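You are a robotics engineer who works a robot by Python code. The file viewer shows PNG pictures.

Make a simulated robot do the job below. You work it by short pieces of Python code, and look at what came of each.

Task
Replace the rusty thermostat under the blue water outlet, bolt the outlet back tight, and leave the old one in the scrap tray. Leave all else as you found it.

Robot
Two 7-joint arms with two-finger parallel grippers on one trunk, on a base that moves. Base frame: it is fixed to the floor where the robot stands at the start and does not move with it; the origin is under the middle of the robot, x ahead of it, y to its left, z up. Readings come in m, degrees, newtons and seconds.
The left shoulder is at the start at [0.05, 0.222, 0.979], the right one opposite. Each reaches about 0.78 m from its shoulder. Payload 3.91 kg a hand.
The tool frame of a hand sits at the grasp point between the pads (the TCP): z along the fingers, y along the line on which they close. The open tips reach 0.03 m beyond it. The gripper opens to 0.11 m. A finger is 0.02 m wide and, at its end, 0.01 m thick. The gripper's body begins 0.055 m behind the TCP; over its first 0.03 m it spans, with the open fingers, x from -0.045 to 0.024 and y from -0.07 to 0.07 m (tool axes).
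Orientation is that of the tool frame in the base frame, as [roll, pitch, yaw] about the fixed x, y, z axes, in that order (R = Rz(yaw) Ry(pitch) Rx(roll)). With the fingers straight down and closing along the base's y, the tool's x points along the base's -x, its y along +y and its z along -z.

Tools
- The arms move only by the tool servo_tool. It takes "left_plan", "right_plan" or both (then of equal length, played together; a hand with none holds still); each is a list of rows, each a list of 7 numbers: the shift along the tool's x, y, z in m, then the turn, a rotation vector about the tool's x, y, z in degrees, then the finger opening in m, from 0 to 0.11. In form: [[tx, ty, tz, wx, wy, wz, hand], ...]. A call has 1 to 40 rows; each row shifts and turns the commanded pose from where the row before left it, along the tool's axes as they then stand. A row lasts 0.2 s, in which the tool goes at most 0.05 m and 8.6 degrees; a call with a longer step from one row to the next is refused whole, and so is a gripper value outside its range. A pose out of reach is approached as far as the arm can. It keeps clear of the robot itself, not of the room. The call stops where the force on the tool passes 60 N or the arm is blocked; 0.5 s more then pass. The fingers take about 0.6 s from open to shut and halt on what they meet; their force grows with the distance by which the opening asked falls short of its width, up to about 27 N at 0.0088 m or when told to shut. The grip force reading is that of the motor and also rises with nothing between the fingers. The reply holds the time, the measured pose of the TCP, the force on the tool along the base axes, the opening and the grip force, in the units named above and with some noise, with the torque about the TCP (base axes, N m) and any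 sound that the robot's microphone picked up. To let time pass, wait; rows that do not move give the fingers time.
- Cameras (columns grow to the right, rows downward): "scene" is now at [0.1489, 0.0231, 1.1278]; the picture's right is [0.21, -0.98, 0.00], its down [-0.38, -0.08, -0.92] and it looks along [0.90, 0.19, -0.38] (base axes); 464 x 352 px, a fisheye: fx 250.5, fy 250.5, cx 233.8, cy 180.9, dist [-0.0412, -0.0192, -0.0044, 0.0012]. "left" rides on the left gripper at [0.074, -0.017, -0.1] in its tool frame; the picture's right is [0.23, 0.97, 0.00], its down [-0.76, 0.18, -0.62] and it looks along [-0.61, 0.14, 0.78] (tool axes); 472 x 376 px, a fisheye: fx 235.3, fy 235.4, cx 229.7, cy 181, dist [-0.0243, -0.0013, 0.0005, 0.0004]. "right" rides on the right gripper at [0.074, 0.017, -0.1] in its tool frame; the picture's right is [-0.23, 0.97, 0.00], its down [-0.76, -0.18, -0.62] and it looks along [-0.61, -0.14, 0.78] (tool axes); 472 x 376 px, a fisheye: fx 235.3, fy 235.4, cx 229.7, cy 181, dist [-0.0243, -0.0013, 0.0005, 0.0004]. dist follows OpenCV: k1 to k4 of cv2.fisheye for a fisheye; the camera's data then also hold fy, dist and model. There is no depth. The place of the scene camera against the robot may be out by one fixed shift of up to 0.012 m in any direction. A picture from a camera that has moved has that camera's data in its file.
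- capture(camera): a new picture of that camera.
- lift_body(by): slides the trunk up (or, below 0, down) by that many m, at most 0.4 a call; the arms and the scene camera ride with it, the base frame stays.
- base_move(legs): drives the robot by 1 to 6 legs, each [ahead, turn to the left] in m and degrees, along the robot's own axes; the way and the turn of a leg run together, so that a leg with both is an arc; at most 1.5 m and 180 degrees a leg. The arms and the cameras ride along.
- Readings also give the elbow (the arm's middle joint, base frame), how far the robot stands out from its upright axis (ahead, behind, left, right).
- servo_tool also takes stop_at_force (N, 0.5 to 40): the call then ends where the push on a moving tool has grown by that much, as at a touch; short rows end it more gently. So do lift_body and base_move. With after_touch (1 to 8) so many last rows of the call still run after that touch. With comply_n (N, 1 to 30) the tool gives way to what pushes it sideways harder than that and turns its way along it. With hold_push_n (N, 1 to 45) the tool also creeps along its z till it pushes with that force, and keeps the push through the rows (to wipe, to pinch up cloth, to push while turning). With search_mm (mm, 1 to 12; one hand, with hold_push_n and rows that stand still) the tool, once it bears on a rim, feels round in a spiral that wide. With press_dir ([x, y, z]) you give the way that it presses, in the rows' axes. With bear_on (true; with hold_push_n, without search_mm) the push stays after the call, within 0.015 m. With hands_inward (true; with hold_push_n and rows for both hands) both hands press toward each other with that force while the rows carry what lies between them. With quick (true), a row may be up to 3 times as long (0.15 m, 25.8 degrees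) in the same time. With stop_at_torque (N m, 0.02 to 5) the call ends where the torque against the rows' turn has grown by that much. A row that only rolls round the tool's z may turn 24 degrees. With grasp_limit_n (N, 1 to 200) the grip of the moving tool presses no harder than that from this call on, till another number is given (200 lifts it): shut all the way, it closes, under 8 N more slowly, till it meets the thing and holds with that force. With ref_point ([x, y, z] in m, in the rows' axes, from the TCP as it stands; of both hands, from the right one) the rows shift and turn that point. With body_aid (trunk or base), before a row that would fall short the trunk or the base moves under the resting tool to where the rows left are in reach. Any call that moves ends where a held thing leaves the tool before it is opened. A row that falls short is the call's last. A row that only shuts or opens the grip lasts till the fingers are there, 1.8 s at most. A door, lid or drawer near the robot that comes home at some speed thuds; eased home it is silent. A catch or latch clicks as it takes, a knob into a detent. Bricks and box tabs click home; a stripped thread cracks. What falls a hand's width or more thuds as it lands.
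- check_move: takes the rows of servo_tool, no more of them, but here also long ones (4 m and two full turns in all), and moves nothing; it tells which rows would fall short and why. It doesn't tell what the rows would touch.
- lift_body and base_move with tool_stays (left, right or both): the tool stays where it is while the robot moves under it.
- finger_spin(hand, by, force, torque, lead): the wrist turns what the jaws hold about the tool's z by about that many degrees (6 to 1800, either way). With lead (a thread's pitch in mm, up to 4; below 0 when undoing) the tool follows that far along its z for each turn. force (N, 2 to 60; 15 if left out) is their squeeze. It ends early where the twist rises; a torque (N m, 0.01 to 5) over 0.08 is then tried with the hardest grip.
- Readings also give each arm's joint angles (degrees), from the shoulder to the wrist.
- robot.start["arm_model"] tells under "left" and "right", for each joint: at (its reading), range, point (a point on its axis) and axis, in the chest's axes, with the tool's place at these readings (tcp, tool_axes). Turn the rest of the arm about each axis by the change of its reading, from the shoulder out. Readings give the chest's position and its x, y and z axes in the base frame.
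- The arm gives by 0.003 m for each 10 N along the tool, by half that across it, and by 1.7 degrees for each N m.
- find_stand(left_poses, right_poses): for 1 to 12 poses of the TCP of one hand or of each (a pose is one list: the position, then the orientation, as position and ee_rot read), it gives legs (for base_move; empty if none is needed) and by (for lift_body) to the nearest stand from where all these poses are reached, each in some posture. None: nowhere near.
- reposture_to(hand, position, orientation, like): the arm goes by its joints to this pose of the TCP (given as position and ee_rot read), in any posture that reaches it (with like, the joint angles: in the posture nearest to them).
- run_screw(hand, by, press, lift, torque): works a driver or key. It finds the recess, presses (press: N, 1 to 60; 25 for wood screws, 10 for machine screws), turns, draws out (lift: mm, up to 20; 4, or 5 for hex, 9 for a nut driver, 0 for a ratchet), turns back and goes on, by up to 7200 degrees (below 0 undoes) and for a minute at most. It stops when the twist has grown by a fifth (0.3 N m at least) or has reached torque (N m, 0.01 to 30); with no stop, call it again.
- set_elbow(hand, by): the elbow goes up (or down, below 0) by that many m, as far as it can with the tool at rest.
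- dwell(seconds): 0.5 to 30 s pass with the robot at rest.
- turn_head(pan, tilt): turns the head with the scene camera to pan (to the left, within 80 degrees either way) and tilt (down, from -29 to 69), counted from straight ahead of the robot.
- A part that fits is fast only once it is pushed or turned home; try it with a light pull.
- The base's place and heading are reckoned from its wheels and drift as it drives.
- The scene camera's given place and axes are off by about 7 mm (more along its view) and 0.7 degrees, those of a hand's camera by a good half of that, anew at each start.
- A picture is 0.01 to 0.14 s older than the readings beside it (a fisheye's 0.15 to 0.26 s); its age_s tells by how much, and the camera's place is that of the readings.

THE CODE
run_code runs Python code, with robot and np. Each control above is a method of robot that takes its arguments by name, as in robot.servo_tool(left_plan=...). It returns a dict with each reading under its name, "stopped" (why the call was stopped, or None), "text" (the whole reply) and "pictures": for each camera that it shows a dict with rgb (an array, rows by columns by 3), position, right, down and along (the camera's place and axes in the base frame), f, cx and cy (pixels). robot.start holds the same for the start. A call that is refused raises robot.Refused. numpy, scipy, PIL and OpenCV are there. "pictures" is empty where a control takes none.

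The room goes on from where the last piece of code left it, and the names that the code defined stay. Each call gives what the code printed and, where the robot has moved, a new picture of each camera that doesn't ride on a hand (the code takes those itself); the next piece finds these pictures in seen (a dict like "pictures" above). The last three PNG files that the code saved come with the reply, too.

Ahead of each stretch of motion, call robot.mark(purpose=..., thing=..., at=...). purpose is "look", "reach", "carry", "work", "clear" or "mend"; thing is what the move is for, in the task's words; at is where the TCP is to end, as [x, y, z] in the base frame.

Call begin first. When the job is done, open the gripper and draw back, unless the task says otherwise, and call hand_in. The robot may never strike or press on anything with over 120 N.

Request:
begin()

```text
The code runs in /workdir/runs/start0.
clock: 0.0
left_position: [0.3306, 0.2308, 1.1163]
left_ee_rot: [-180.0, 0.0, -179.9]
left_contact_force: [0.6, -0.7, 0.2]
left_wrist_torque: [0.0, 0.01, -0.01]
left_opening: 0.11
left_gripper_force: 0.0
left_joint angles: [-12.6, 140.9, 49.0, 93.3, -36.2, 106.0, -139.7]
left_elbow: [0.115, 0.3948, 1.2091]
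right_position: [0.3866, -0.113, 1.1211]
right_ee_rot: [-180.0, 0.0, 179.9]
right_contact_force: [-0.1, 0.2, -0.2]
right_wrist_torque: [-0.02, 0.0, 0.0]
right_opening: 0.1098
right_gripper_force: 0.1
right_joint angles: [135.3, 24.2, -91.2, 76.0, -51.6, 115.2, -119.7]
right_elbow: [0.2476, -0.3272, 1.1754]
trunk travel left (down, up): [-0.221, 0.262]
robot x, y, heading: [-0.0021, 0.0022, -0.1]
stands out: [0.434, 0.293, 0.473, 0.389]
chest position: [0.0001, -0.0004, 0.9783]
chest axes: [[1.0, 0.0, 0.0], [0.0, 1.0, 0.0], [0.0, 0.0, 1.0]]
head pan, tilt: [12.0, 22.6]
at 0 s; pictures: scene
```

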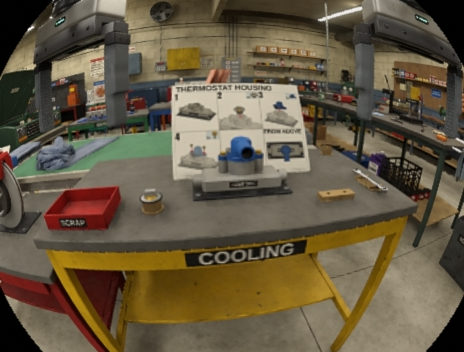

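```python
from PIL import Image
import cv2, json
print(robot.start.keys())
print(robot.start['arm_model'])
def save(p,name,scale=3,crop=None):
    im=Image.fromarray(p['rgb'])
    if crop: im=im.crop(crop)
    im=im.resize((int(im.width*scale),int(im.height*scale)),Image.BICUBIC)
    im.save(name)
r=robot.capture(camera='scene')
print(r.keys())
p=r['pictures']['scene']
print({k:v for k,v in p.items() if k!='rgb'})
save(p,'scene.png',3)
save(p,'scene_crop.png',8,(160,70,330,210))
r=robot.capture(camera='right'); save(r['pictures']['right'],'right.png',2)
```

```text
dict_keys(['stopped', 'text', 'clock', 'left_position', 'left_ee_rot', 'left_contact_force', 'left_wrist_torque', 'left_opening', 'left_gripper_force', 'left_joint angles', 'left_elbow', 'right_position', 'right_ee_rot', 'right_contact_force', 'right_wrist_torque', 'right_opening', 'right_gripper_force', 'right_joint angles', 'right_elbow', 'trunk travel left (down, up)', 'robot x, y, heading', 'stands out', 'chest position', 'chest axes', 'head pan, tilt', 'pictures', 'arm_model'])
{'left': {'at': [-12.61, 140.95, 48.97, 93.28, -36.25, 106.05, -139.74], 'range': [[-66.0, 170.0], [-23.0, 147.0], [-147.0, 147.0], [2.0, 144.0], [-164.0, 164.0], [-115.0, 115.0], [-172.0, 172.0]], 'point': [[0.05, 0.1578, 0.0], [0.05, 0.2222, 0.0], [0.0651, 0.2785, 0.0677], [0.1153, 0.398, 0.232], [0.1872, 0.3527, 0.2729], [0.3308, 0.2311, 0.3271], [0.3308, 0.2311, 0.2721]], 'axis': [[0.0, -1.0, 0.0], [0.9759, 0.0, -0.2183], [-0.1695, -0.63, -0.7579], [0.6459, 0.5098, -0.5683], [-0.7334, 0.621, -0.2766], [0.6462, 0.7632, 0.0], [-0.0001, 0.0001, 1.0]], 'slides': [False, False, False, False, False, False, False], 'tcp': [0.3308, 0.2311, 0.1371], 'tool_axes': [[-1.0, -0.0001, -0.0001], [-0.0001, 1.0, -0.0001], [0.0001, -0.0001, -1.0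]]}, 'right': {'at': [135.27, 24.22, -91.21, 76.02, -51.61, 115.16, -119.71], 'range': [[-66.0, 170.0], [-23.0, 147.0], [-147.0, 147.0], [2.0, 144.0], [-164.0, 164.0], [-115.0, 115.0], [-172.0, 172.0]], 'point': [[0.05, -0.1578, 0.0], [0.05, -0.2222, 0.0], [0.1073, -0.2589, 0.0578], [0.2471, -0.3261, 0.1983], [0.2995, -0.2661, 0.2487], [0.3876, -0.1122, 0.332], [0.3876, -0.1122, 0.277]], 'axis': [[0.0, -1.0, 0.0], [0.7104, 0.0, -0.7038], [0.6418, -0.4103, 0.6479], [-0.7042, 0.0193, 0.7098], [0.4498, 0.7856, 0.4249], [-0.8679, 0.4967, 0.0004], [-0.0004, 0.0, -1.0]], 'slides': [False, False, False, False, False, False, False], 'tcp': [0.3875, -0.1122, 0.142], 'tool_axes': [[-1.0, 0.0014, 0.0004], [0.0014, 1.0, 0.0], [-0.0004, 0.0, -1.0]]}}
dict_keys(['stopped', 'text', 'taken', 'pictures'])
{'position': array([0.1489, 0.0231, 1.1278]), 'right': array([ 0.2074, -0.9783,  0.    ]), 'down': array([-0.3764, -0.0798, -0.923 ]), 'along': array([ 0.9029,  0.1914, -0.3848]), 'f': 250.5, 'cx': 233.8, 'cy': 180.9, 'fy': 250.5, 'dist': array([-0.0412, -0.0192, -0.0044,  0.0012]), 'model': 'fisheye', 'age_s': 0.23}
at 0 s; pictures: scene.png, scene_crop.png, right.png
```

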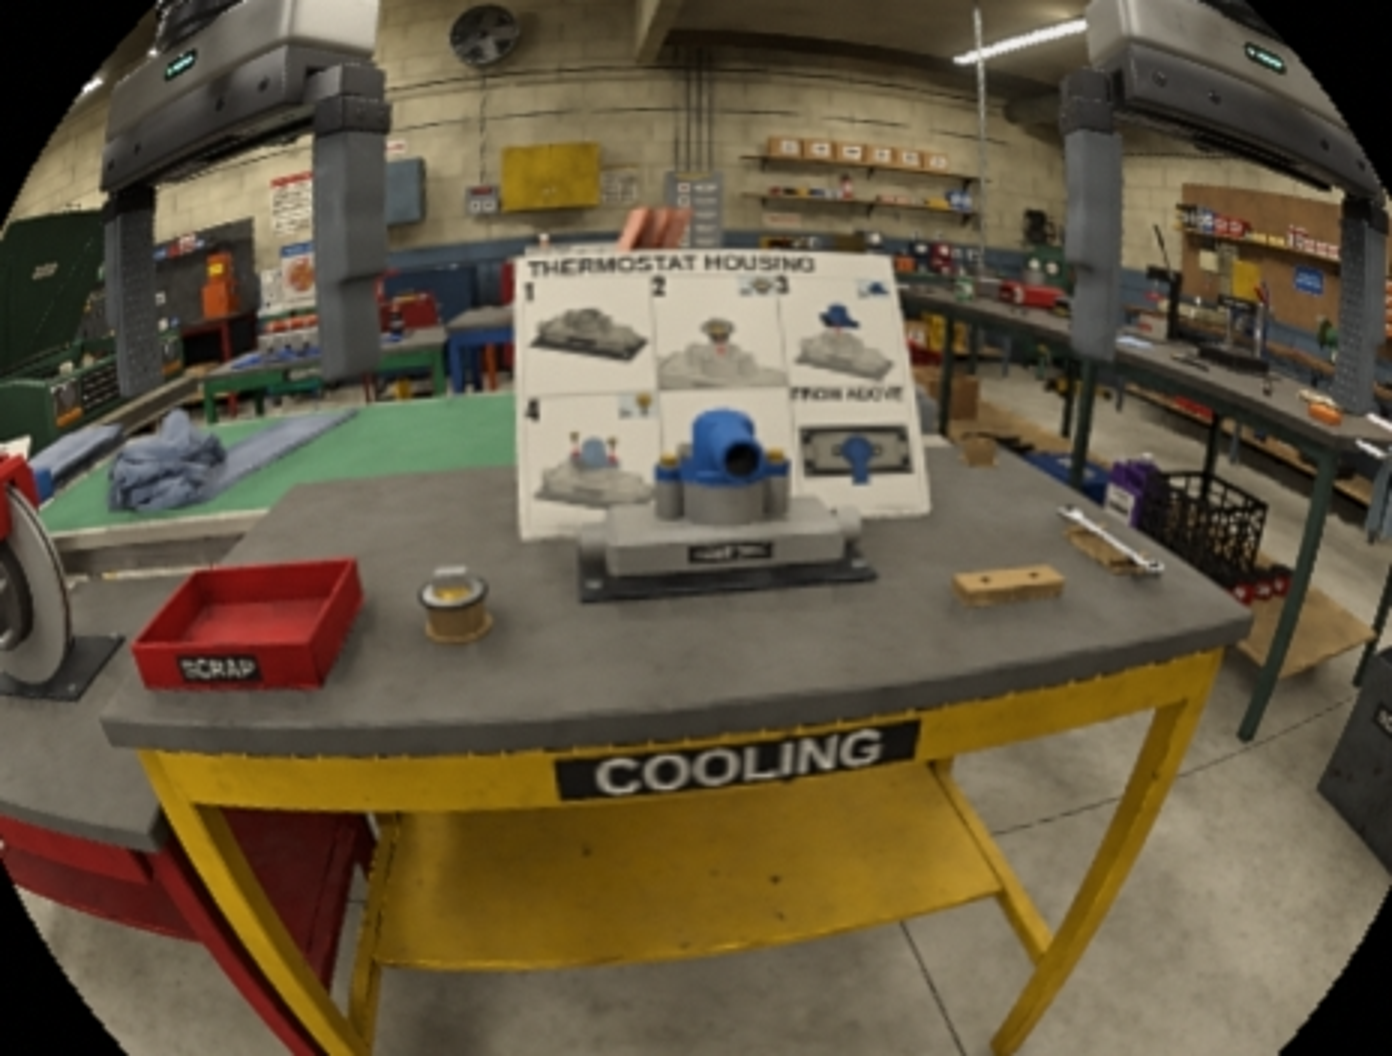

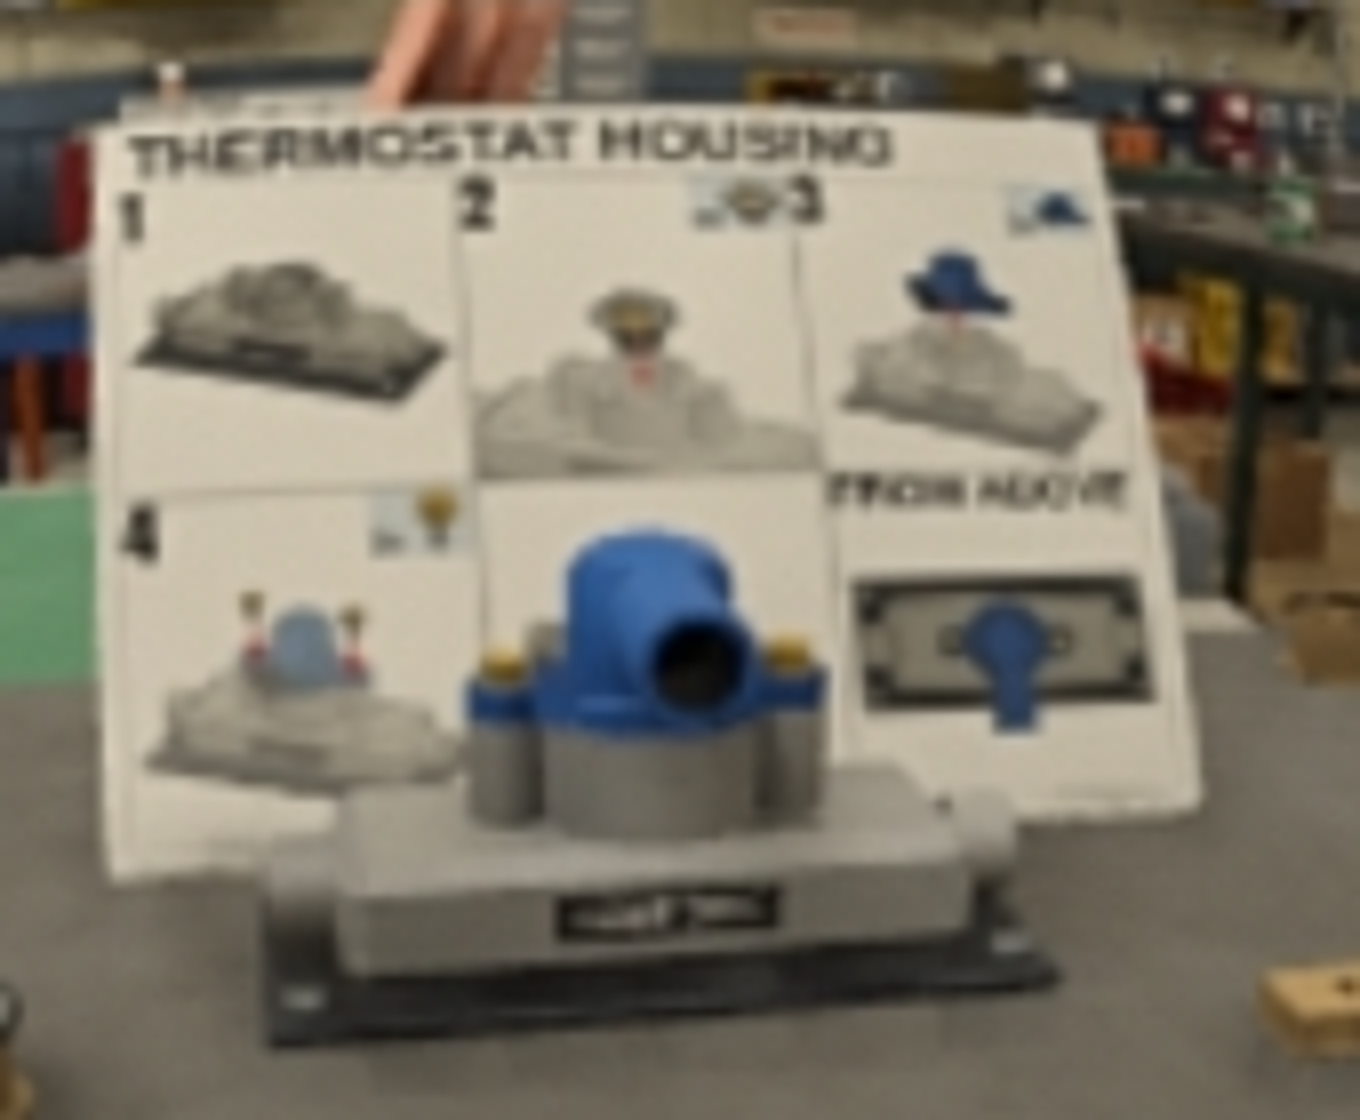

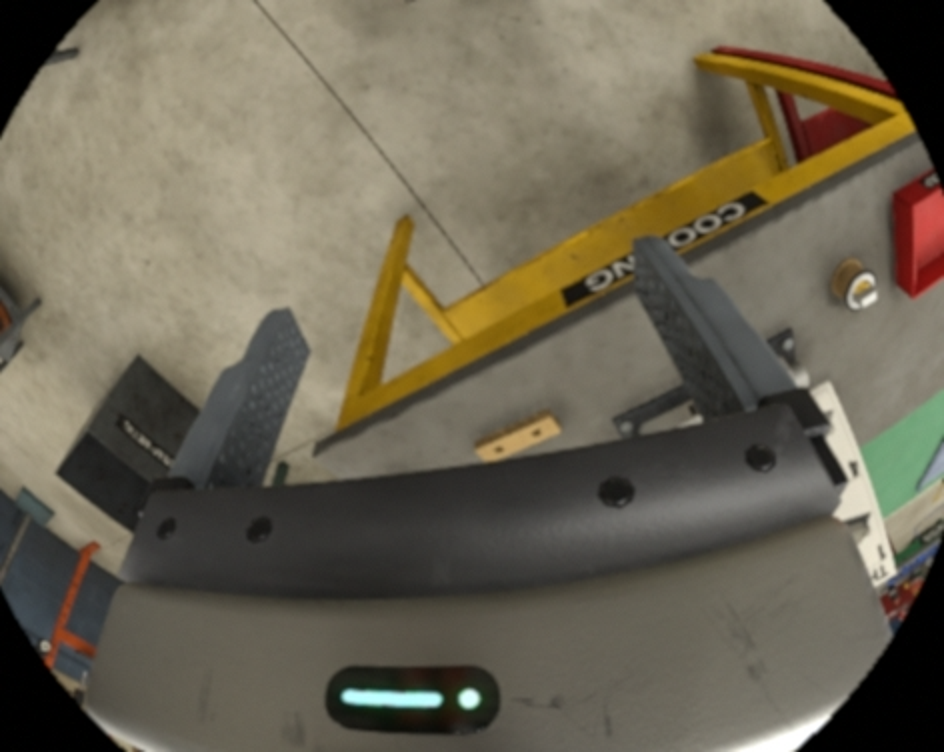

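```python
from scipy.spatial.transform import Rotation as Rot
from PIL import ImageDraw
def cap(cam,n=1):
    ims=[]
    for i in range(n):
        p=robot.capture(camera=cam)['pictures'][cam]; ims.append(p['rgb'].astype(float))
    p=dict(p); p['rgb']=np.clip(np.mean(ims,0),0,255).astype(np.uint8); return p
def camR(p): 
    M=np.array([p['right'],p['down'],p['along']],float).T
    u,s,vt=np.linalg.svd(M); return u@vt
def proj(p,X):
    X=np.atleast_2d(np.array(X,float)); c=(X-p['position'])@camR(p)
    r=np.hypot(c[:,0],c[:,1]); th=np.arctan2(r,c[:,2]); k=p['dist']
    td=th*(1+k[0]*th**2+k[1]*th**4+k[2]*th**6+k[3]*th**8)
    s=td/np.maximum(r,1e-12)
    return np.stack([p['cx']+p['f']*c[:,0]*s,p['cy']+p['fy']*c[:,1]*s],1)
def ray(p,uv):
    x=(uv[0]-p['cx'])/p['f']; y=(uv[1]-p['cy'])/p['fy']; td=np.hypot(x,y); k=p['dist']; th=td
    for i in range(30):
        f=th*(1+k[0]*th**2+k[1]*th**4+k[2]*th**6+k[3]*th**8)-td
        th-=f/(1+3*k[0]*th**2+5*k[1]*th**4+7*k[2]*th**6+9*k[3]*th**8)
    d=np.array([np.sin(th)*x/max(td,1e-12),np.sin(th)*y/max(td,1e-12),np.cos(th)])
    return camR(p)@d
def onz(p,uv,z):
    d=ray(p,uv); return p['position']+d*(z-p['position'][2])/d[2]
def tri(obs):
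    A=np.zeros((3,3)); b=np.zeros(3)
    for p,uv in obs:
        d=ray(p,uv); M=np.eye(3)-np.outer(d,d); A+=M; b+=M@p['position']
    X=np.linalg.solve(A,b)
    return X,[np.round(proj(p,X)[0]-uv,1) for p,uv in obs]
def ortho(p,c,z,half=0.1,n=900,name=None,grid=0.01):
    # top view of plane z; up = +x, left = +y
    t=np.linspace(half,-half,n); XX,YY=np.meshgrid(c[0]+t,c[1]+t,indexing='ij')
    uv=proj(p,np.stack([XX.ravel(),YY.ravel(),np.full(n*n,z)],1)).reshape(n,n,2).astype(np.float32)
    im=Image.fromarray(cv2.remap(p['rgb'],uv[...,0],uv[...,1],cv2.INTER_CUBIC))
    if grid:
        d=ImageDraw.Draw(im)
        for g in np.arange(np.ceil((c[0]-half)/grid),(c[0]+half)/grid):
            r=(c[0]+half-g*grid)/(2*half)*(n-1); d.line([(0,r),(10,r)],fill=(0,255,0)); d.text((12,r-5),'%.3f'%(g*grid),fill=(0,255,0))
            for h in np.arange(np.ceil((c[1]-half)/grid),(c[1]+half)/grid):
                cc=(c[1]+half-h*grid)/(2*half)*(n-1); d.ellipse([cc-1,r-1,cc+1,r+1],fill=(0,255,0))
        for h in np.arange(np.ceil((c[1]-half)/grid),(c[1]+half)/grid):
            cc=(c[1]+half-h*grid)/(2*half)*(n-1); d.text((cc-14,2),'%.3f'%(h*grid),fill=(0,255,0))
    if name: im.save(name)
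    return im
def zoom(p,box,scale,name=None,pts=None,step=10):
    x0,y0,x1,y1=box
    im=Image.fromarray(p['rgb']).crop(box).resize(((x1-x0)*scale,(y1-y0)*scale),Image.BICUBIC)
    d=ImageDraw.Draw(im)
    for x in range((x0+step-1)//step*step,x1,step):
        X=(x-x0+.5)*scale; d.line([(X,0),(X,8)],fill=(0,255,0)); d.text((X-8,9),str(x),fill=(0,255,0))
    for y in range((y0+step-1)//step*step,y1,step):
        Y=(y-y0+.5)*scale; d.line([(0,Y),(8,Y)],fill=(0,255,0)); d.text((9,Y-5),str(y),fill=(0,255,0))
    if pts is not None:
        for u,v in pts:
            X=(u-x0+.5)*scale;Y=(v-y0+.5)*scale; d.ellipse([X-1.5,Y-1.5,X+1.5,Y+1.5],fill=(255,0,255))
    if name: im.save(name)
    return im
S0=cap('scene',8); L0=cap('left',8); R0=cap('right',8)
zoom(L0,(0,0,472,376),3,'a.png',step=20)
zoom(S0,(300,150,420,215),10,'b.png')
zoom(S0,(120,130,300,225),8,'c.png')
```

```text
at 0 s; pictures: a.png, b.png, c.png
```

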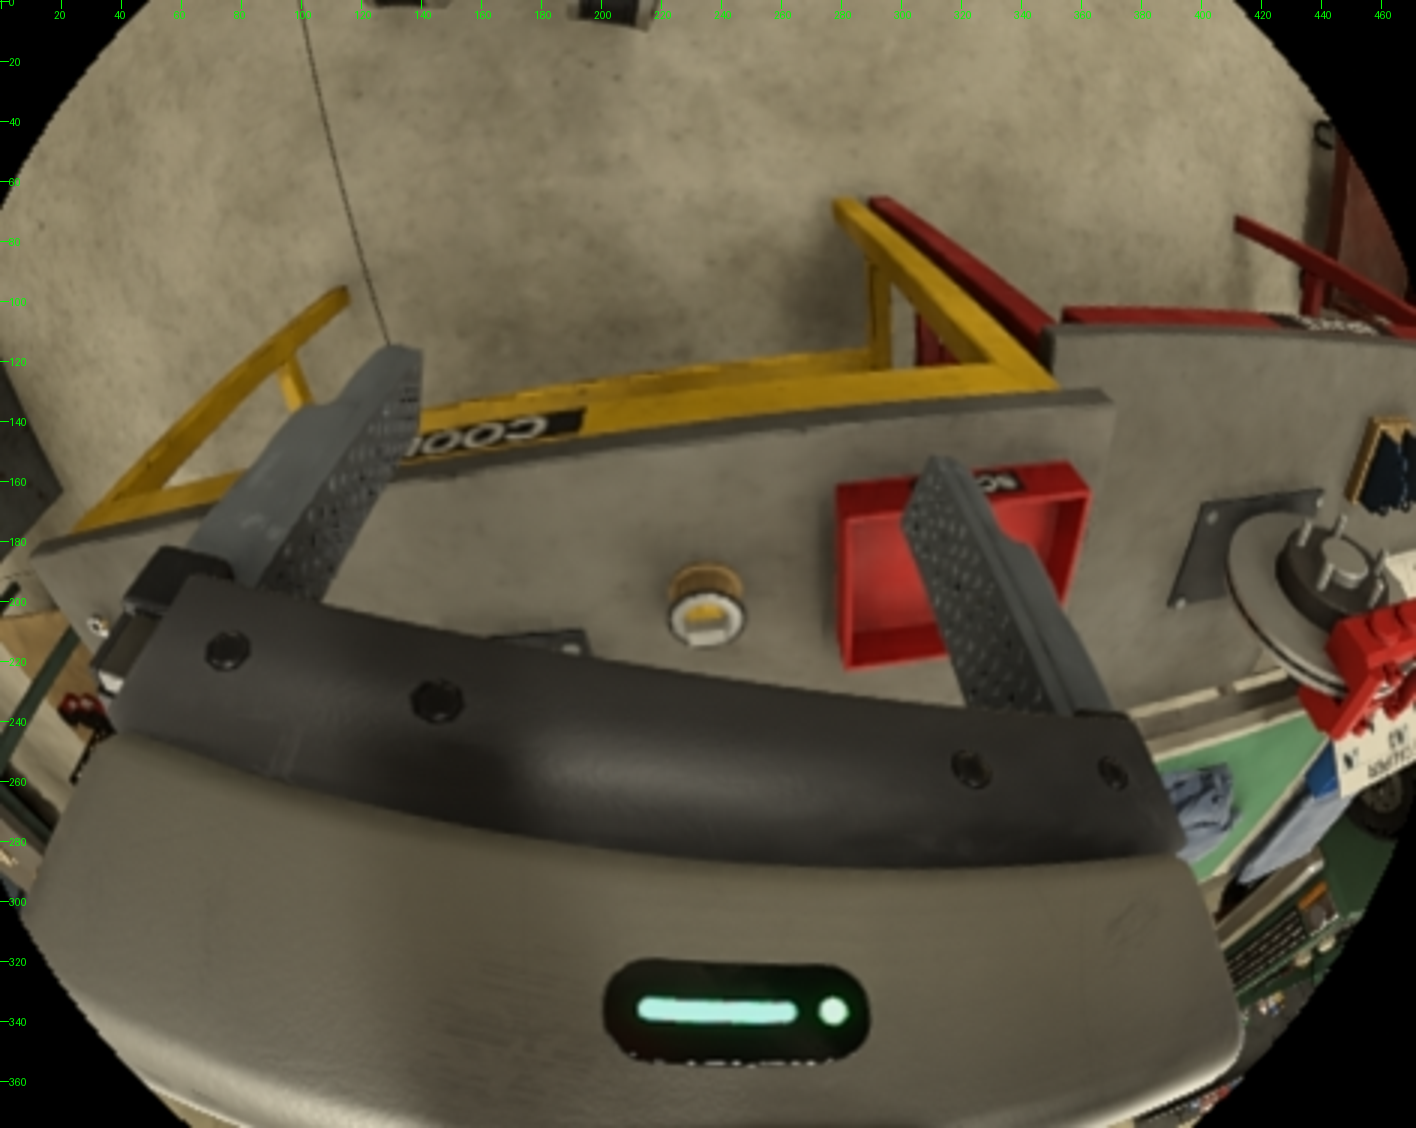

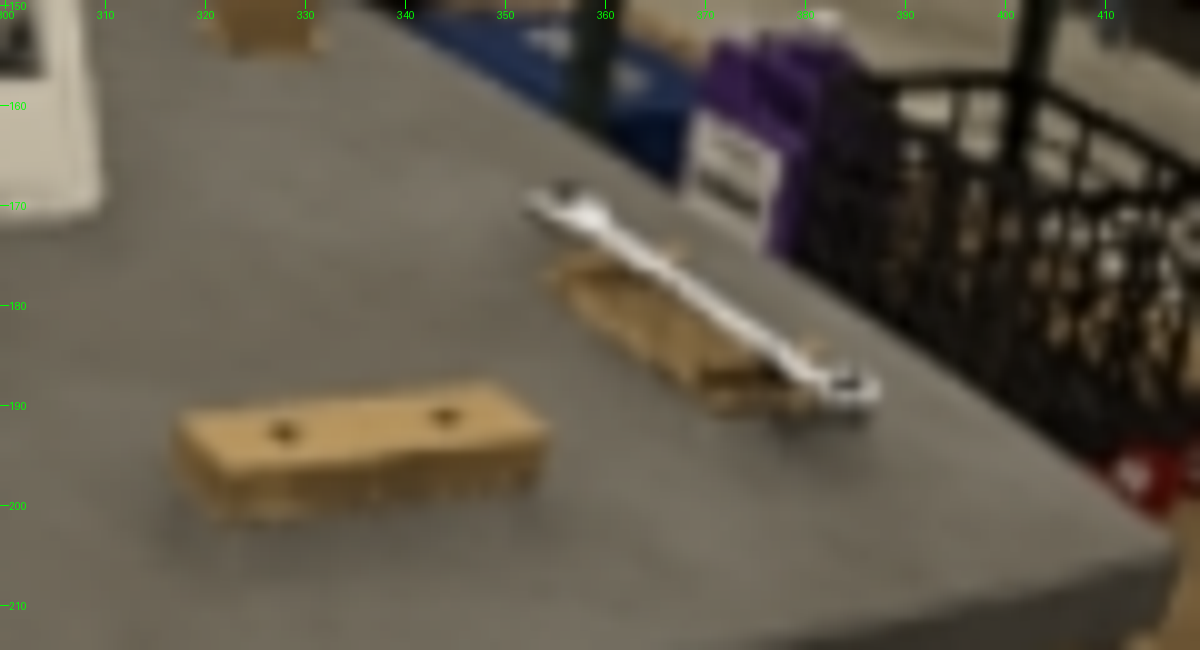

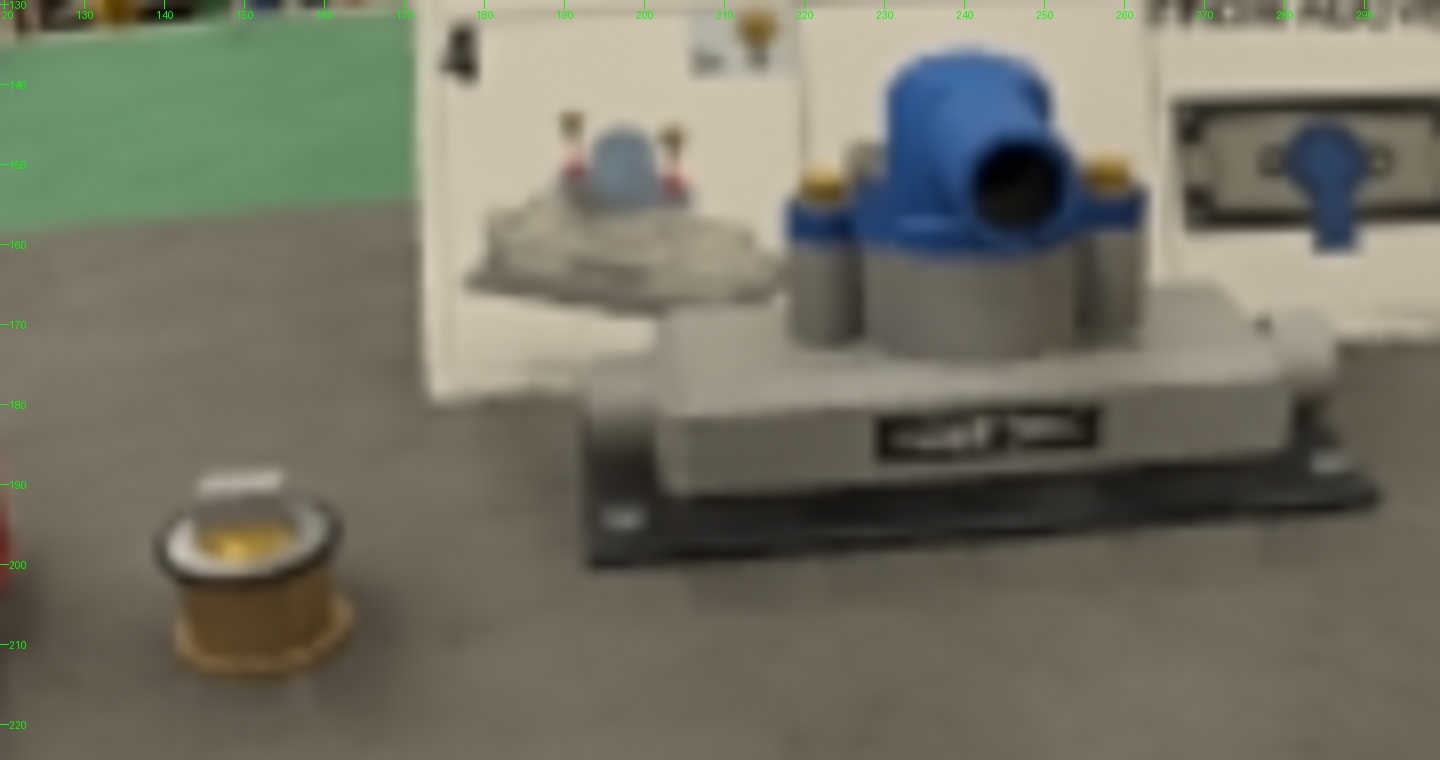

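```python
zoom(R0,(140,60,472,260),4,'a.png',step=10)
zoom(L0,(150,120,400,240),6,'b.png',step=10)
zoom(S0,(20,170,240,270),6,'c.png')
```

```text
at 0 s; pictures: a.png, b.png, c.png
```

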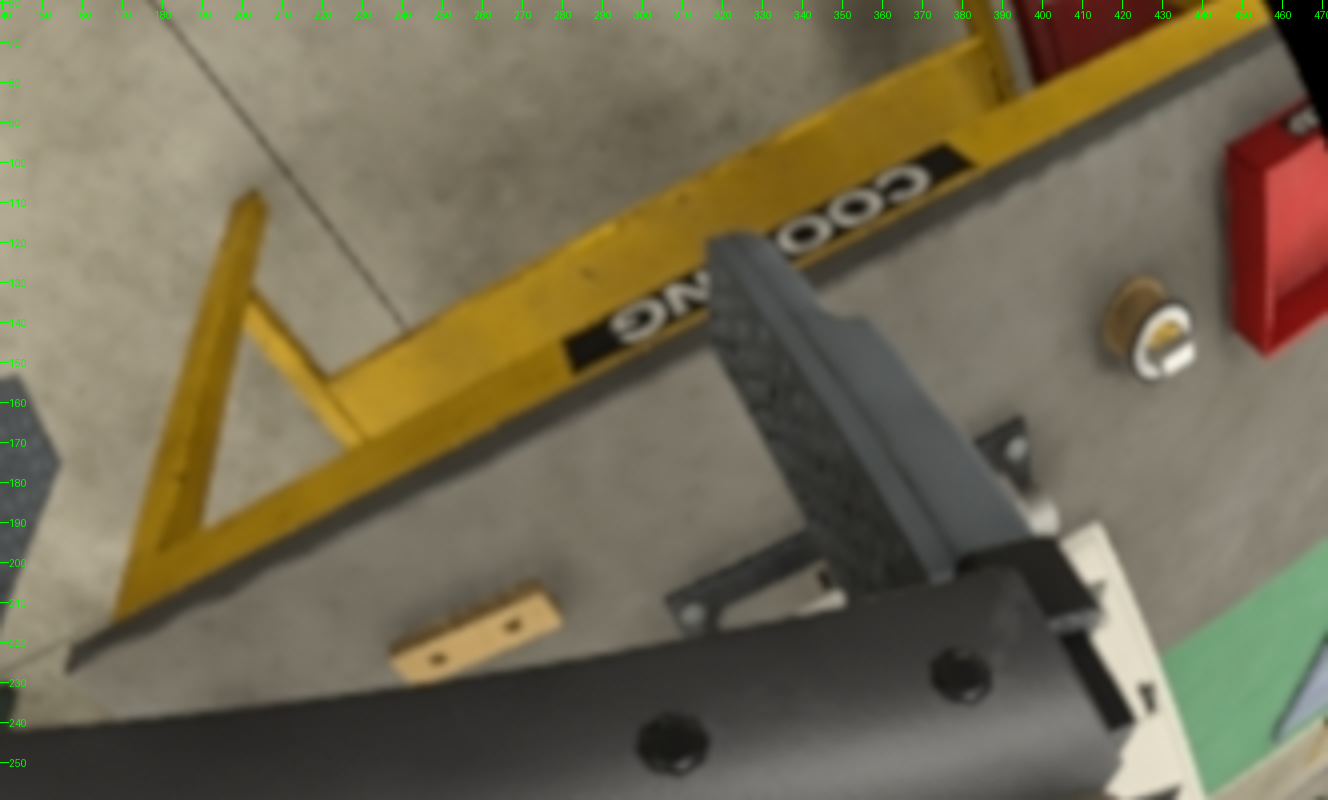

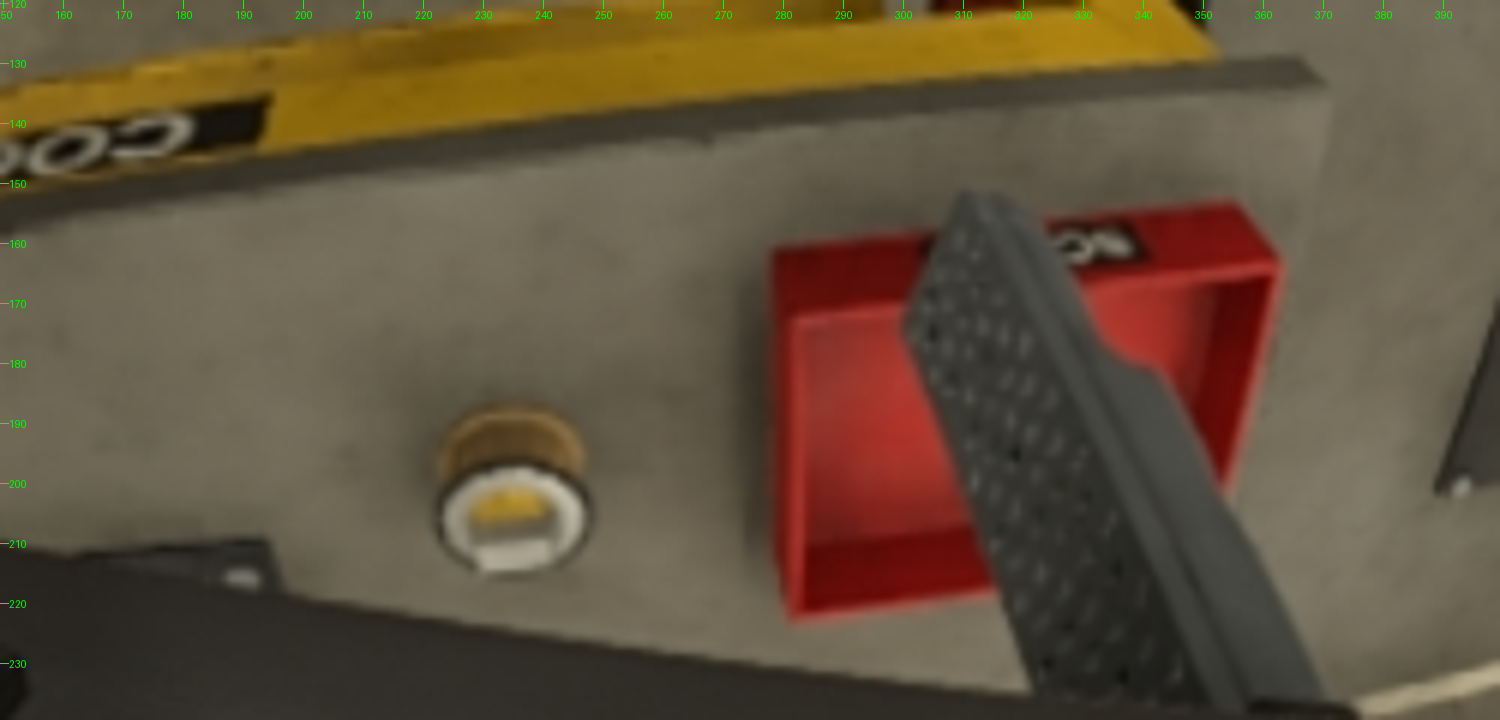

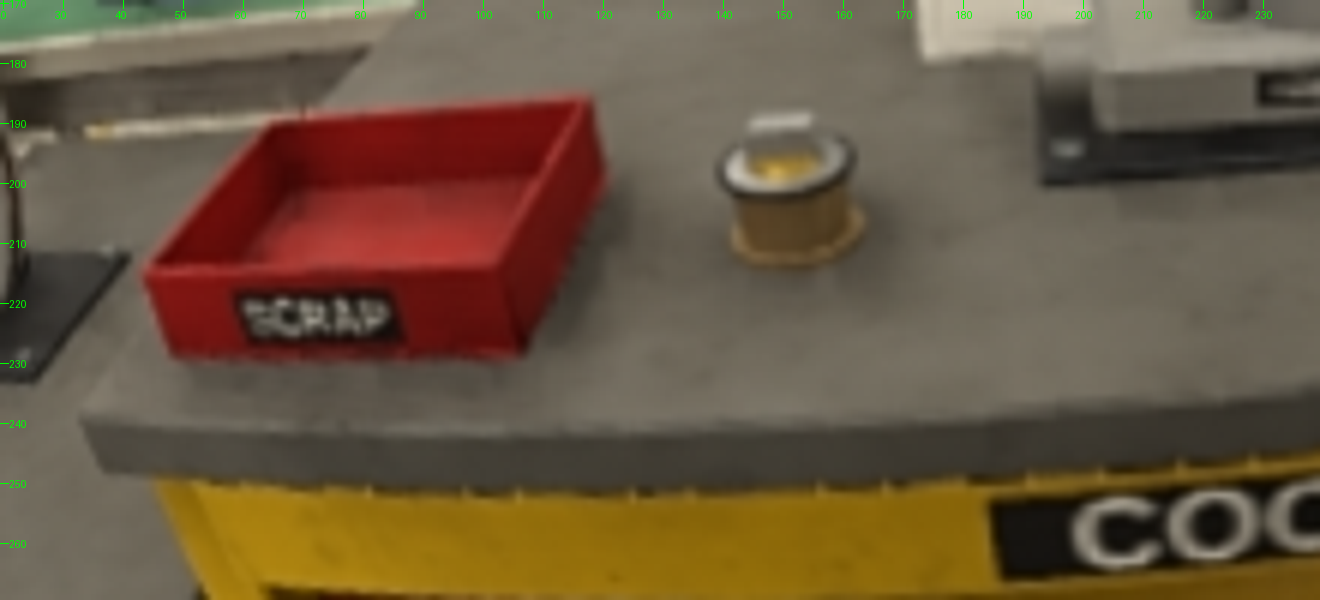

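```python
np.set_printoptions(precision=4,suppress=True,linewidth=160)
F={'plate screw L':[(S0,(197.3,194.2)),(L0,(189.7,215.8)),(R0,(393.7,171.5))],
'plate screw R':[(S0,(285.5,187.2)),(R0,(312.5,213))],
'bridge':[(S0,(149.5,189.7)),(L0,(235,212)),(R0,(434,149))],
'thermo':[(S0,(150.7,196.8)),(L0,(235,205.5)),(R0,(430,145))],
'hole1':[(S0,(328,192.7)),(R0,(267.5,215.8))],
'hole2':[(S0,(344,191.1)),(R0,(249,224.2))],
'tblL':[(S0,(33,239)),(L0,(370.8,133.7))],
'tblR':[(S0,(417,204.5)),(R0,(156,227.5))],
'trayNR top':[(S0,(102.5,214)),(L0,(281.5,172)),(R0,(455.5,103))],
'trayFR top':[(S0,(118,185.5)),(L0,(281,222.5)),(R0,(455.5,148.5))],
'trayNL top':[(S0,(43.5,214.5)),(L0,(363,163))],
'trayNR bot':[(S0,(107,228.5)),(L0,(278,161)),(R0,(446,96))],
'plate corner':[(S0,(193,200.5)),(L0,(193.5,209)),(R0,(394.5,163.5))],
}
for k,o in F.items(): print(k,*tri(o))
```

```text
plate screw L [0.6471 0.2143 0.8687] [array([1. , 2.1]), array([-0.6,  0.9]), array([1.8, 0.4])]
plate screw R [0.7155 0.0084 0.8771] [array([1.9, 1.5]), array([2.5, 1. ])]
bridge [0.5762 0.2991 0.9036] [array([1.4, 2.2]), array([-0.4,  1. ]), array([2. , 0.3])]
thermo [0.576  0.2992 0.8867] [array([1.2, 2. ]), array([-0.4,  1.2]), array([1.7, 0. ])]
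hole1 [ 0.6864 -0.0939  0.8857] [array([1.7, 1.2]), array([2.2, 0.8])]
hole2 [ 0.701  -0.1369  0.8872] [array([1.5, 0.9]), array([2. , 0.7])]
tblL [0.3586 0.5161 0.8621] [array([ 0.8, -0.2]), array([ 0.9, -0.7])]
tblR [ 0.6776 -0.3535  0.8775] [array([1. , 0.3]), array([1.3, 0.3])]
trayNR top [0.4733 0.359  0.8912] [array([1.7, 1.4]), array([0.3, 1. ]), array([ 1.3, -0.6])]
trayFR top [0.5954 0.4048 0.8949] [array([1.5, 2.1]), array([-0.2,  0.8]), array([1.9, 0.2])]
trayNL top [0.4048 0.4976 0.904 ] [array([ 0.5, -0.2]), array([ 0.6, -0.5])]
trayNR bot [0.4718 0.3573 0.8583] [array([1.1, 1. ]), array([0.1, 0.6]), array([ 0.9, -0.3])]
plate corner [0.6335 0.2204 0.8583] [array([1.2, 2. ]), array([-0.4,  0.6]), array([1.9, 0.6])]
at 0 s; pictures: none, as the robot has not moved
```

```python
for z in (0,0.1,0.2,0.3):
    print(z,onz(L0,(205,8),z),onz(L0,(135,2),z))
print('leg L',tri([(L0,(279,68)),(S0,(118,356))]))
print('leg R',onz(R0,(202,107),0),onz(L0,(114,96),0),onz(S0,(334,350),0))
print('shelf R',tri([(R0,(221,154)),(S0,(333,296))]))
print('shelf L',tri([(R0,(385,69)),(S0,(126,320)),(L0,(289,116))]))
a=np.radians(20); n_=np.array([np.cos(a),np.sin(a),0]); l_=np.array([-np.sin(a),np.cos(a),0])
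def nl(X): return np.array([X@n_,X@l_,X[2]])
for k,uv,z in [('ring',(384,188),0.885),('open',(356,170),0.885),('posterL',(173,180),0.86),('posterR',(310,171),0.86),('hole1',(328,192.7),0.878),('tblR',(417,204.5),0.86),('tblL',(33,239),0.86),('plateL',(193,200.5),0.86),('plateR',(292,192.5),0.86)]:
    X=onz(S0,uv,z); print(k,X,nl(X))
print(nl(tri([(R0,(221,154)),(S0,(333,296))])[0]), nl(onz(R0,(202,107),0)))
for z in (0.94,0.95,0.96):
    print(z,nl(onz(S0,(222.3,151.8),z)),nl(onz(S0,(257.7,150.3),z)))
zoom(L0,(100,0,260,40),8,'a.png')
zoom(S0,(222,172,264,194),24,'b.png')
```

```text
0 [0.1983 0.0801 0.    ] [ 0.198  -0.2845  0.    ]
0.1 [0.2032 0.0911 0.1   ] [ 0.203  -0.2434  0.1   ]
0.2 [0.2082 0.1022 0.2   ] [ 0.208  -0.2024  0.2   ]
0.3 [0.2131 0.1132 0.3   ] [ 0.213  -0.1614  0.3   ]
leg L (array([0.3514, 0.4032, 0.4668]), [array([ 1.6, -1.7]), array([ 1.9, -1.1])])
leg R [ 0.7207 -0.3448  0.    ] [ 0.7477 -0.3522  0.    ] [ 0.7664 -0.354   0.    ]
shelf R (array([ 0.8197, -0.2424,  0.3802]), [array([1.7, 0.5]), array([1.5, 0.8])])
shelf L (array([0.5597, 0.5379, 0.3279]), [array([0.3, 0.1]), array([0.3, 0.3]), array([-0. ,  0.1])])
ring [ 0.7544 -0.267   0.885 ] [ 0.6175 -0.5089  0.885 ]
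open [ 0.8853 -0.2131  0.885 ] [ 0.759 -0.503  0.885]
posterL [0.7477 0.3282 0.86  ] [0.8149 0.0527 0.86  ]
posterR [ 0.9082 -0.0648  0.86  ] [ 0.8313 -0.3716  0.86  ]
hole1 [ 0.7094 -0.094   0.878 ] [ 0.6345 -0.3309  0.878 ]
tblR [ 0.7162 -0.3768  0.86  ] [ 0.5441 -0.599   0.86  ]
tblL [0.3585 0.5215 0.86  ] [0.5153 0.3675 0.86  ]
plateL [0.6395 0.2257 0.86  ] [ 0.6781 -0.0067  0.86  ]
plateR [ 0.7329 -0.0048  0.86  ] [ 0.6871 -0.2551  0.86  ]
[ 0.6874 -0.5081  0.3802] [ 0.5593 -0.5705  0.    ]
0.94 [ 0.8022 -0.0899  0.94  ] [ 0.8044 -0.1892  0.94  ]
0.95 [ 0.7673 -0.0867  0.95  ] [ 0.7694 -0.1807  0.95  ]
0.96 [ 0.7325 -0.0835  0.96  ] [ 0.7345 -0.1722  0.96  ]
at 0 s; pictures: a.png, b.png
```

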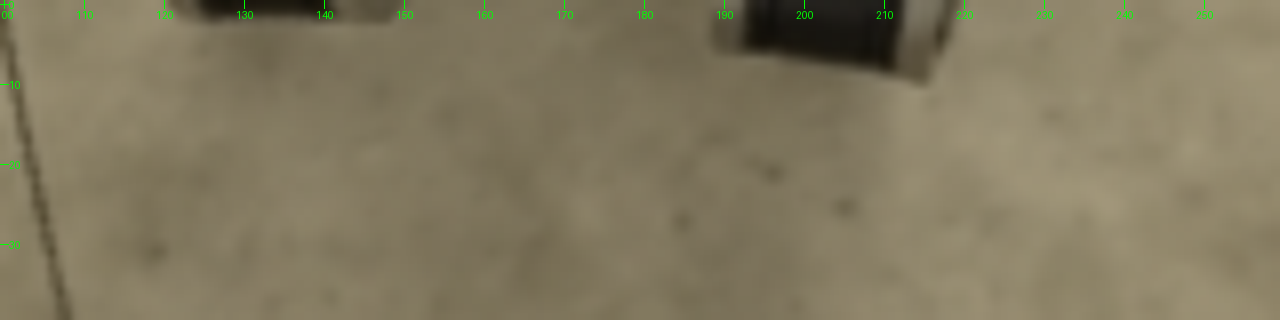

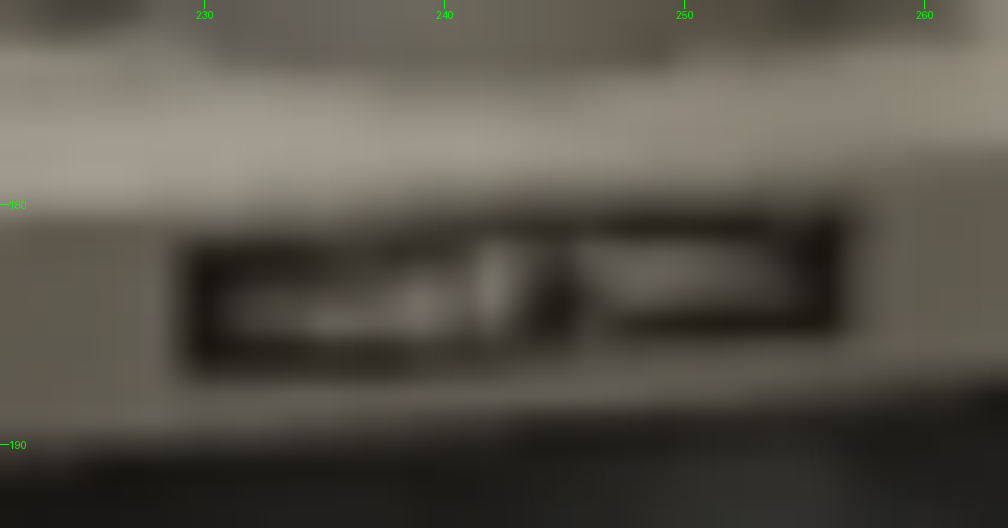

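```python
from scipy.optimize import least_squares
AM=robot.start['arm_model']
def fk(h,q,pts=False):
    m=AM[h]; T=np.eye(4); P=[]
    for i in range(7):
        ax=np.array(m['axis'][i]); ax=ax/np.linalg.norm(ax); pt=np.array(m['point'][i])
        P.append(T[:3,:3]@pt+T[:3,3])
        R=Rot.from_rotvec(ax*np.radians(q[i]-m['at'][i])).as_matrix()
        Ti=np.eye(4); Ti[:3,:3]=R; Ti[:3,3]=pt-R@pt; T=T@Ti
    p=T[:3,:3]@np.array(m['tcp'])+T[:3,3]; R=T[:3,:3]@np.array(m['tool_axes']).T
    return (p,R,P) if pts else (p,R)
def Rdown(yaw): return Rot.from_euler('xyz',[180,0,yaw],degrees=True).as_matrix()
def ik(h,p,R,q0,w=2e-5):
    lo,hi=np.array(AM[h]['range']).T
    q0=np.clip(q0,lo+1.01,hi-1.01)
    def f(q):
        a,B=fk(h,q); return np.r_[a-p,0.2*Rot.from_matrix(B@R.T).as_rotvec(),w*(q-q0)]
    s=least_squares(f,q0,bounds=(lo+1,hi-1)); return s.x,np.linalg.norm(s.fun[:6])
def follow(h,q,wps,yaw0):
    p0,_=fk(h,q)
    for name,p,yaw in wps:
        e=0
        for t in np.linspace(0,1,9)[1:]:
            q,er=ik(h,p0+(p-p0)*t,Rdown(yaw0+(yaw-yaw0)*t),q); e=max(e,er)
        p0,yaw0=p,yaw
        print('  %-10s'%name,np.round(q),'err %.3f'%e,'elbow',np.round(fk(h,q,True)[2][3],2))
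for rn,rl,cz in [(0.26,-0.18,1.18),(0.26,-0.18,1.10)]:
    print(rn,rl,cz); o=np.array([rn,rl,cz]); A=lambda *v:np.array(v)-o
    follow('right',np.array(AM['right']['at']),[('wrench',A(0.70,-0.5,0.905),180),('up',A(0.70,-0.5,1.02),180),('boltR',A(0.73,-0.26,0.98),90),('boltR2',A(0.65,-0.2,0.98),20),('boltL',A(0.66,-0.04,0.98),-30),('boltL2',A(0.73,0.0,0.98),-90),('spinL',A(0.73,-0.085,0.98),0),('block',A(0.62,-0.35,0.91),0)],180)
    follow('left',np.array(AM['left']['at']),[('boltL',A(0.73,-0.085,0.98),-180),('block',A(0.62,-0.37,0.91),-180),('boltR',A(0.73,-0.172,0.98),-90),('thermo',A(0.644,0.084,0.91),-90),('scrap',A(0.62,0.25,0.91),-90)],-180)
```

```text
0.26 -0.18 1.18
  wrench     [  97.   60. -115.   99.  -90.   70. -142.] err 0.000 elbow [ 0.21 -0.47  0.01]
  up         [ 110.   62. -110.  101.  -82.   86. -143.] err 0.000 elbow [ 0.2  -0.48  0.05]
  boltR      [ 103.   23. -110.   90.  -77.   75.  -27.] err 0.000 elbow [ 0.33 -0.32  0.06]
  boltR2     [ 110.   15. -114.  103.  -74.   68.   61.] err 0.000 elbow [ 0.33 -0.28  0.09]
  boltL      [ 107.  -16. -113.   70.  -64.   71.  107.] err 0.000 elbow [ 0.32 -0.12  0.07]
  boltL2     [ 89. -22. -90.  43. -91.  86. 155.] err 0.017 elbow [ 0.32 -0.09 -0.01]
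  spinL      [ 89.  -7. -90.  60. -91.  89.  68.] err 0.010 elbow [ 0.34 -0.16 -0.01]
  block      [  83.   49.  -98.  121. -101.   81.   73.] err 0.000 elbow [ 0.26 -0.44 -0.03]
  boltL      [ -65.  146.   58.  104.  -74.   60. -119.] err 0.047 elbow [0.29 0.37 0.1 ]
  block      [-65. 146.  59. 128. -87.  32. -90.] err 0.250 elbow [0.29 0.37 0.1 ]
  boltR      [-65. 146.  61. 109. -76.  52. -22.] err 0.229 elbow [0.29 0.37 0.1 ]
  thermo     [-62. 128.  37. 116. -86.  56. -35.] err 0.081 elbow [0.23 0.45 0.08]
  scrap      [-48.  99.  28. 107. -90.  69. -67.] err 0.000 elbow [0.1  0.51 0.02]
0.26 -0.18 1.1
  wrench     [ 106.   62. -111.  101.  -84.   82. -143.] err 0.000 elbow [ 0.2  -0.48  0.03]
  up         [ 117.   61. -105.   97.  -76.   97. -144.] err 0.000 elbow [ 0.2  -0.47  0.07]
  boltR      [ 113.   23. -109.   88.  -68.   81.  -30.] err 0.000 elbow [ 0.31 -0.32  0.11]
  boltR2     [ 124.   15. -116.  101.  -59.   71.   54.] err 0.000 elbow [ 0.3  -0.28  0.16]
  boltL      [ 122.  -17. -117.   68.  -45.   73.  100.] err 0.000 elbow [ 0.29 -0.12  0.14]
  boltL2     [100. -22. -90.  42. -82.  90. 154.] err 0.019 elbow [ 0.31 -0.09  0.04]
  spinL      [ 98.  -8. -88.  58. -83.  95.  67.] err 0.012 elbow [ 0.34 -0.16  0.04]
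  block      [ 92.  50. -93. 123. -89.  88.  73.] err 0.000 elbow [ 0.25 -0.44  0.01]
  boltL      [ -65.  146.   71.   99.  -71.   76. -120.] err 0.034 elbow [0.29 0.37 0.1 ]
  block      [-65. 146.  69. 126. -80.  39. -91.] err 0.226 elbow [0.29 0.37 0.1 ]
  boltR      [-65. 146.  72. 106. -72.  65. -23.] err 0.206 elbow [0.29 0.37 0.1 ]
  thermo     [-62. 119.  57. 118. -82.  76. -38.] err 0.065 elbow [0.2  0.47 0.06]
  scrap      [-56.  94.  55. 109. -89.  88. -68.] err 0.000 elbow [0.09 0.52 0.01]
at 0 s; pictures: none, as the robot has not moved
```

```python
robot.mark(purpose='reach',thing='blue water outlet',at=[0.70,-0.045,1.12])
r=robot.base_move(legs=[[0.158,-36],[0.162,56.5]])
print(r['text'])
S1=cap('scene',8); L1=cap('left',8); R1=cap('right',8)
zoom(S1,(0,0,464,352),3,'a.png',step=20)
zoom(R1,(0,0,472,376),3,'b.png',step=20)
zoom(L1,(0,0,472,376),3,'c.png',step=20)
```

```text
clock: 4.8
left_position: [0.5297, 0.2718, 1.1153]
left_ee_rot: [-179.9, 0.0, -159.5]
left_contact_force: [-1.1, -0.1, 0.3]
left_wrist_torque: [-0.02, -0.01, 0.0]
left_opening: 0.11
left_gripper_force: 0.1
left_joint angles: [-12.6, 140.9, 49.0, 93.4, -36.2, 106.0, -139.7]
left_elbow: [0.2679, 0.3536, 1.2094]
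right_position: [0.7028, -0.0293, 1.1205]
right_ee_rot: [-179.9, 0.0, -159.6]
right_contact_force: [-0.7, 0.1, 0.6]
right_wrist_torque: [-0.02, 0.03, 0.01]
right_opening: 0.1098
right_gripper_force: 0.1
right_joint angles: [135.2, 24.2, -91.1, 75.9, -51.7, 115.2, -119.7]
right_elbow: [0.6477, -0.2772, 1.1768]
trunk travel left (down, up): [-0.221, 0.262]
robot x, y, heading: [0.3004, -0.0584, 20.6]
stands out: [0.434, 0.293, 0.473, 0.389]
chest position: [0.3002, -0.0599, 0.979]
chest axes: [[0.9369, 0.3497, -0.0001], [-0.3497, 0.9369, -0.0001], [0.0001, 0.0001, 1.0]]
head pan, tilt: [12.0, 22.6]
at 5 s; pictures: scene, a.png, b.png, c.png
```

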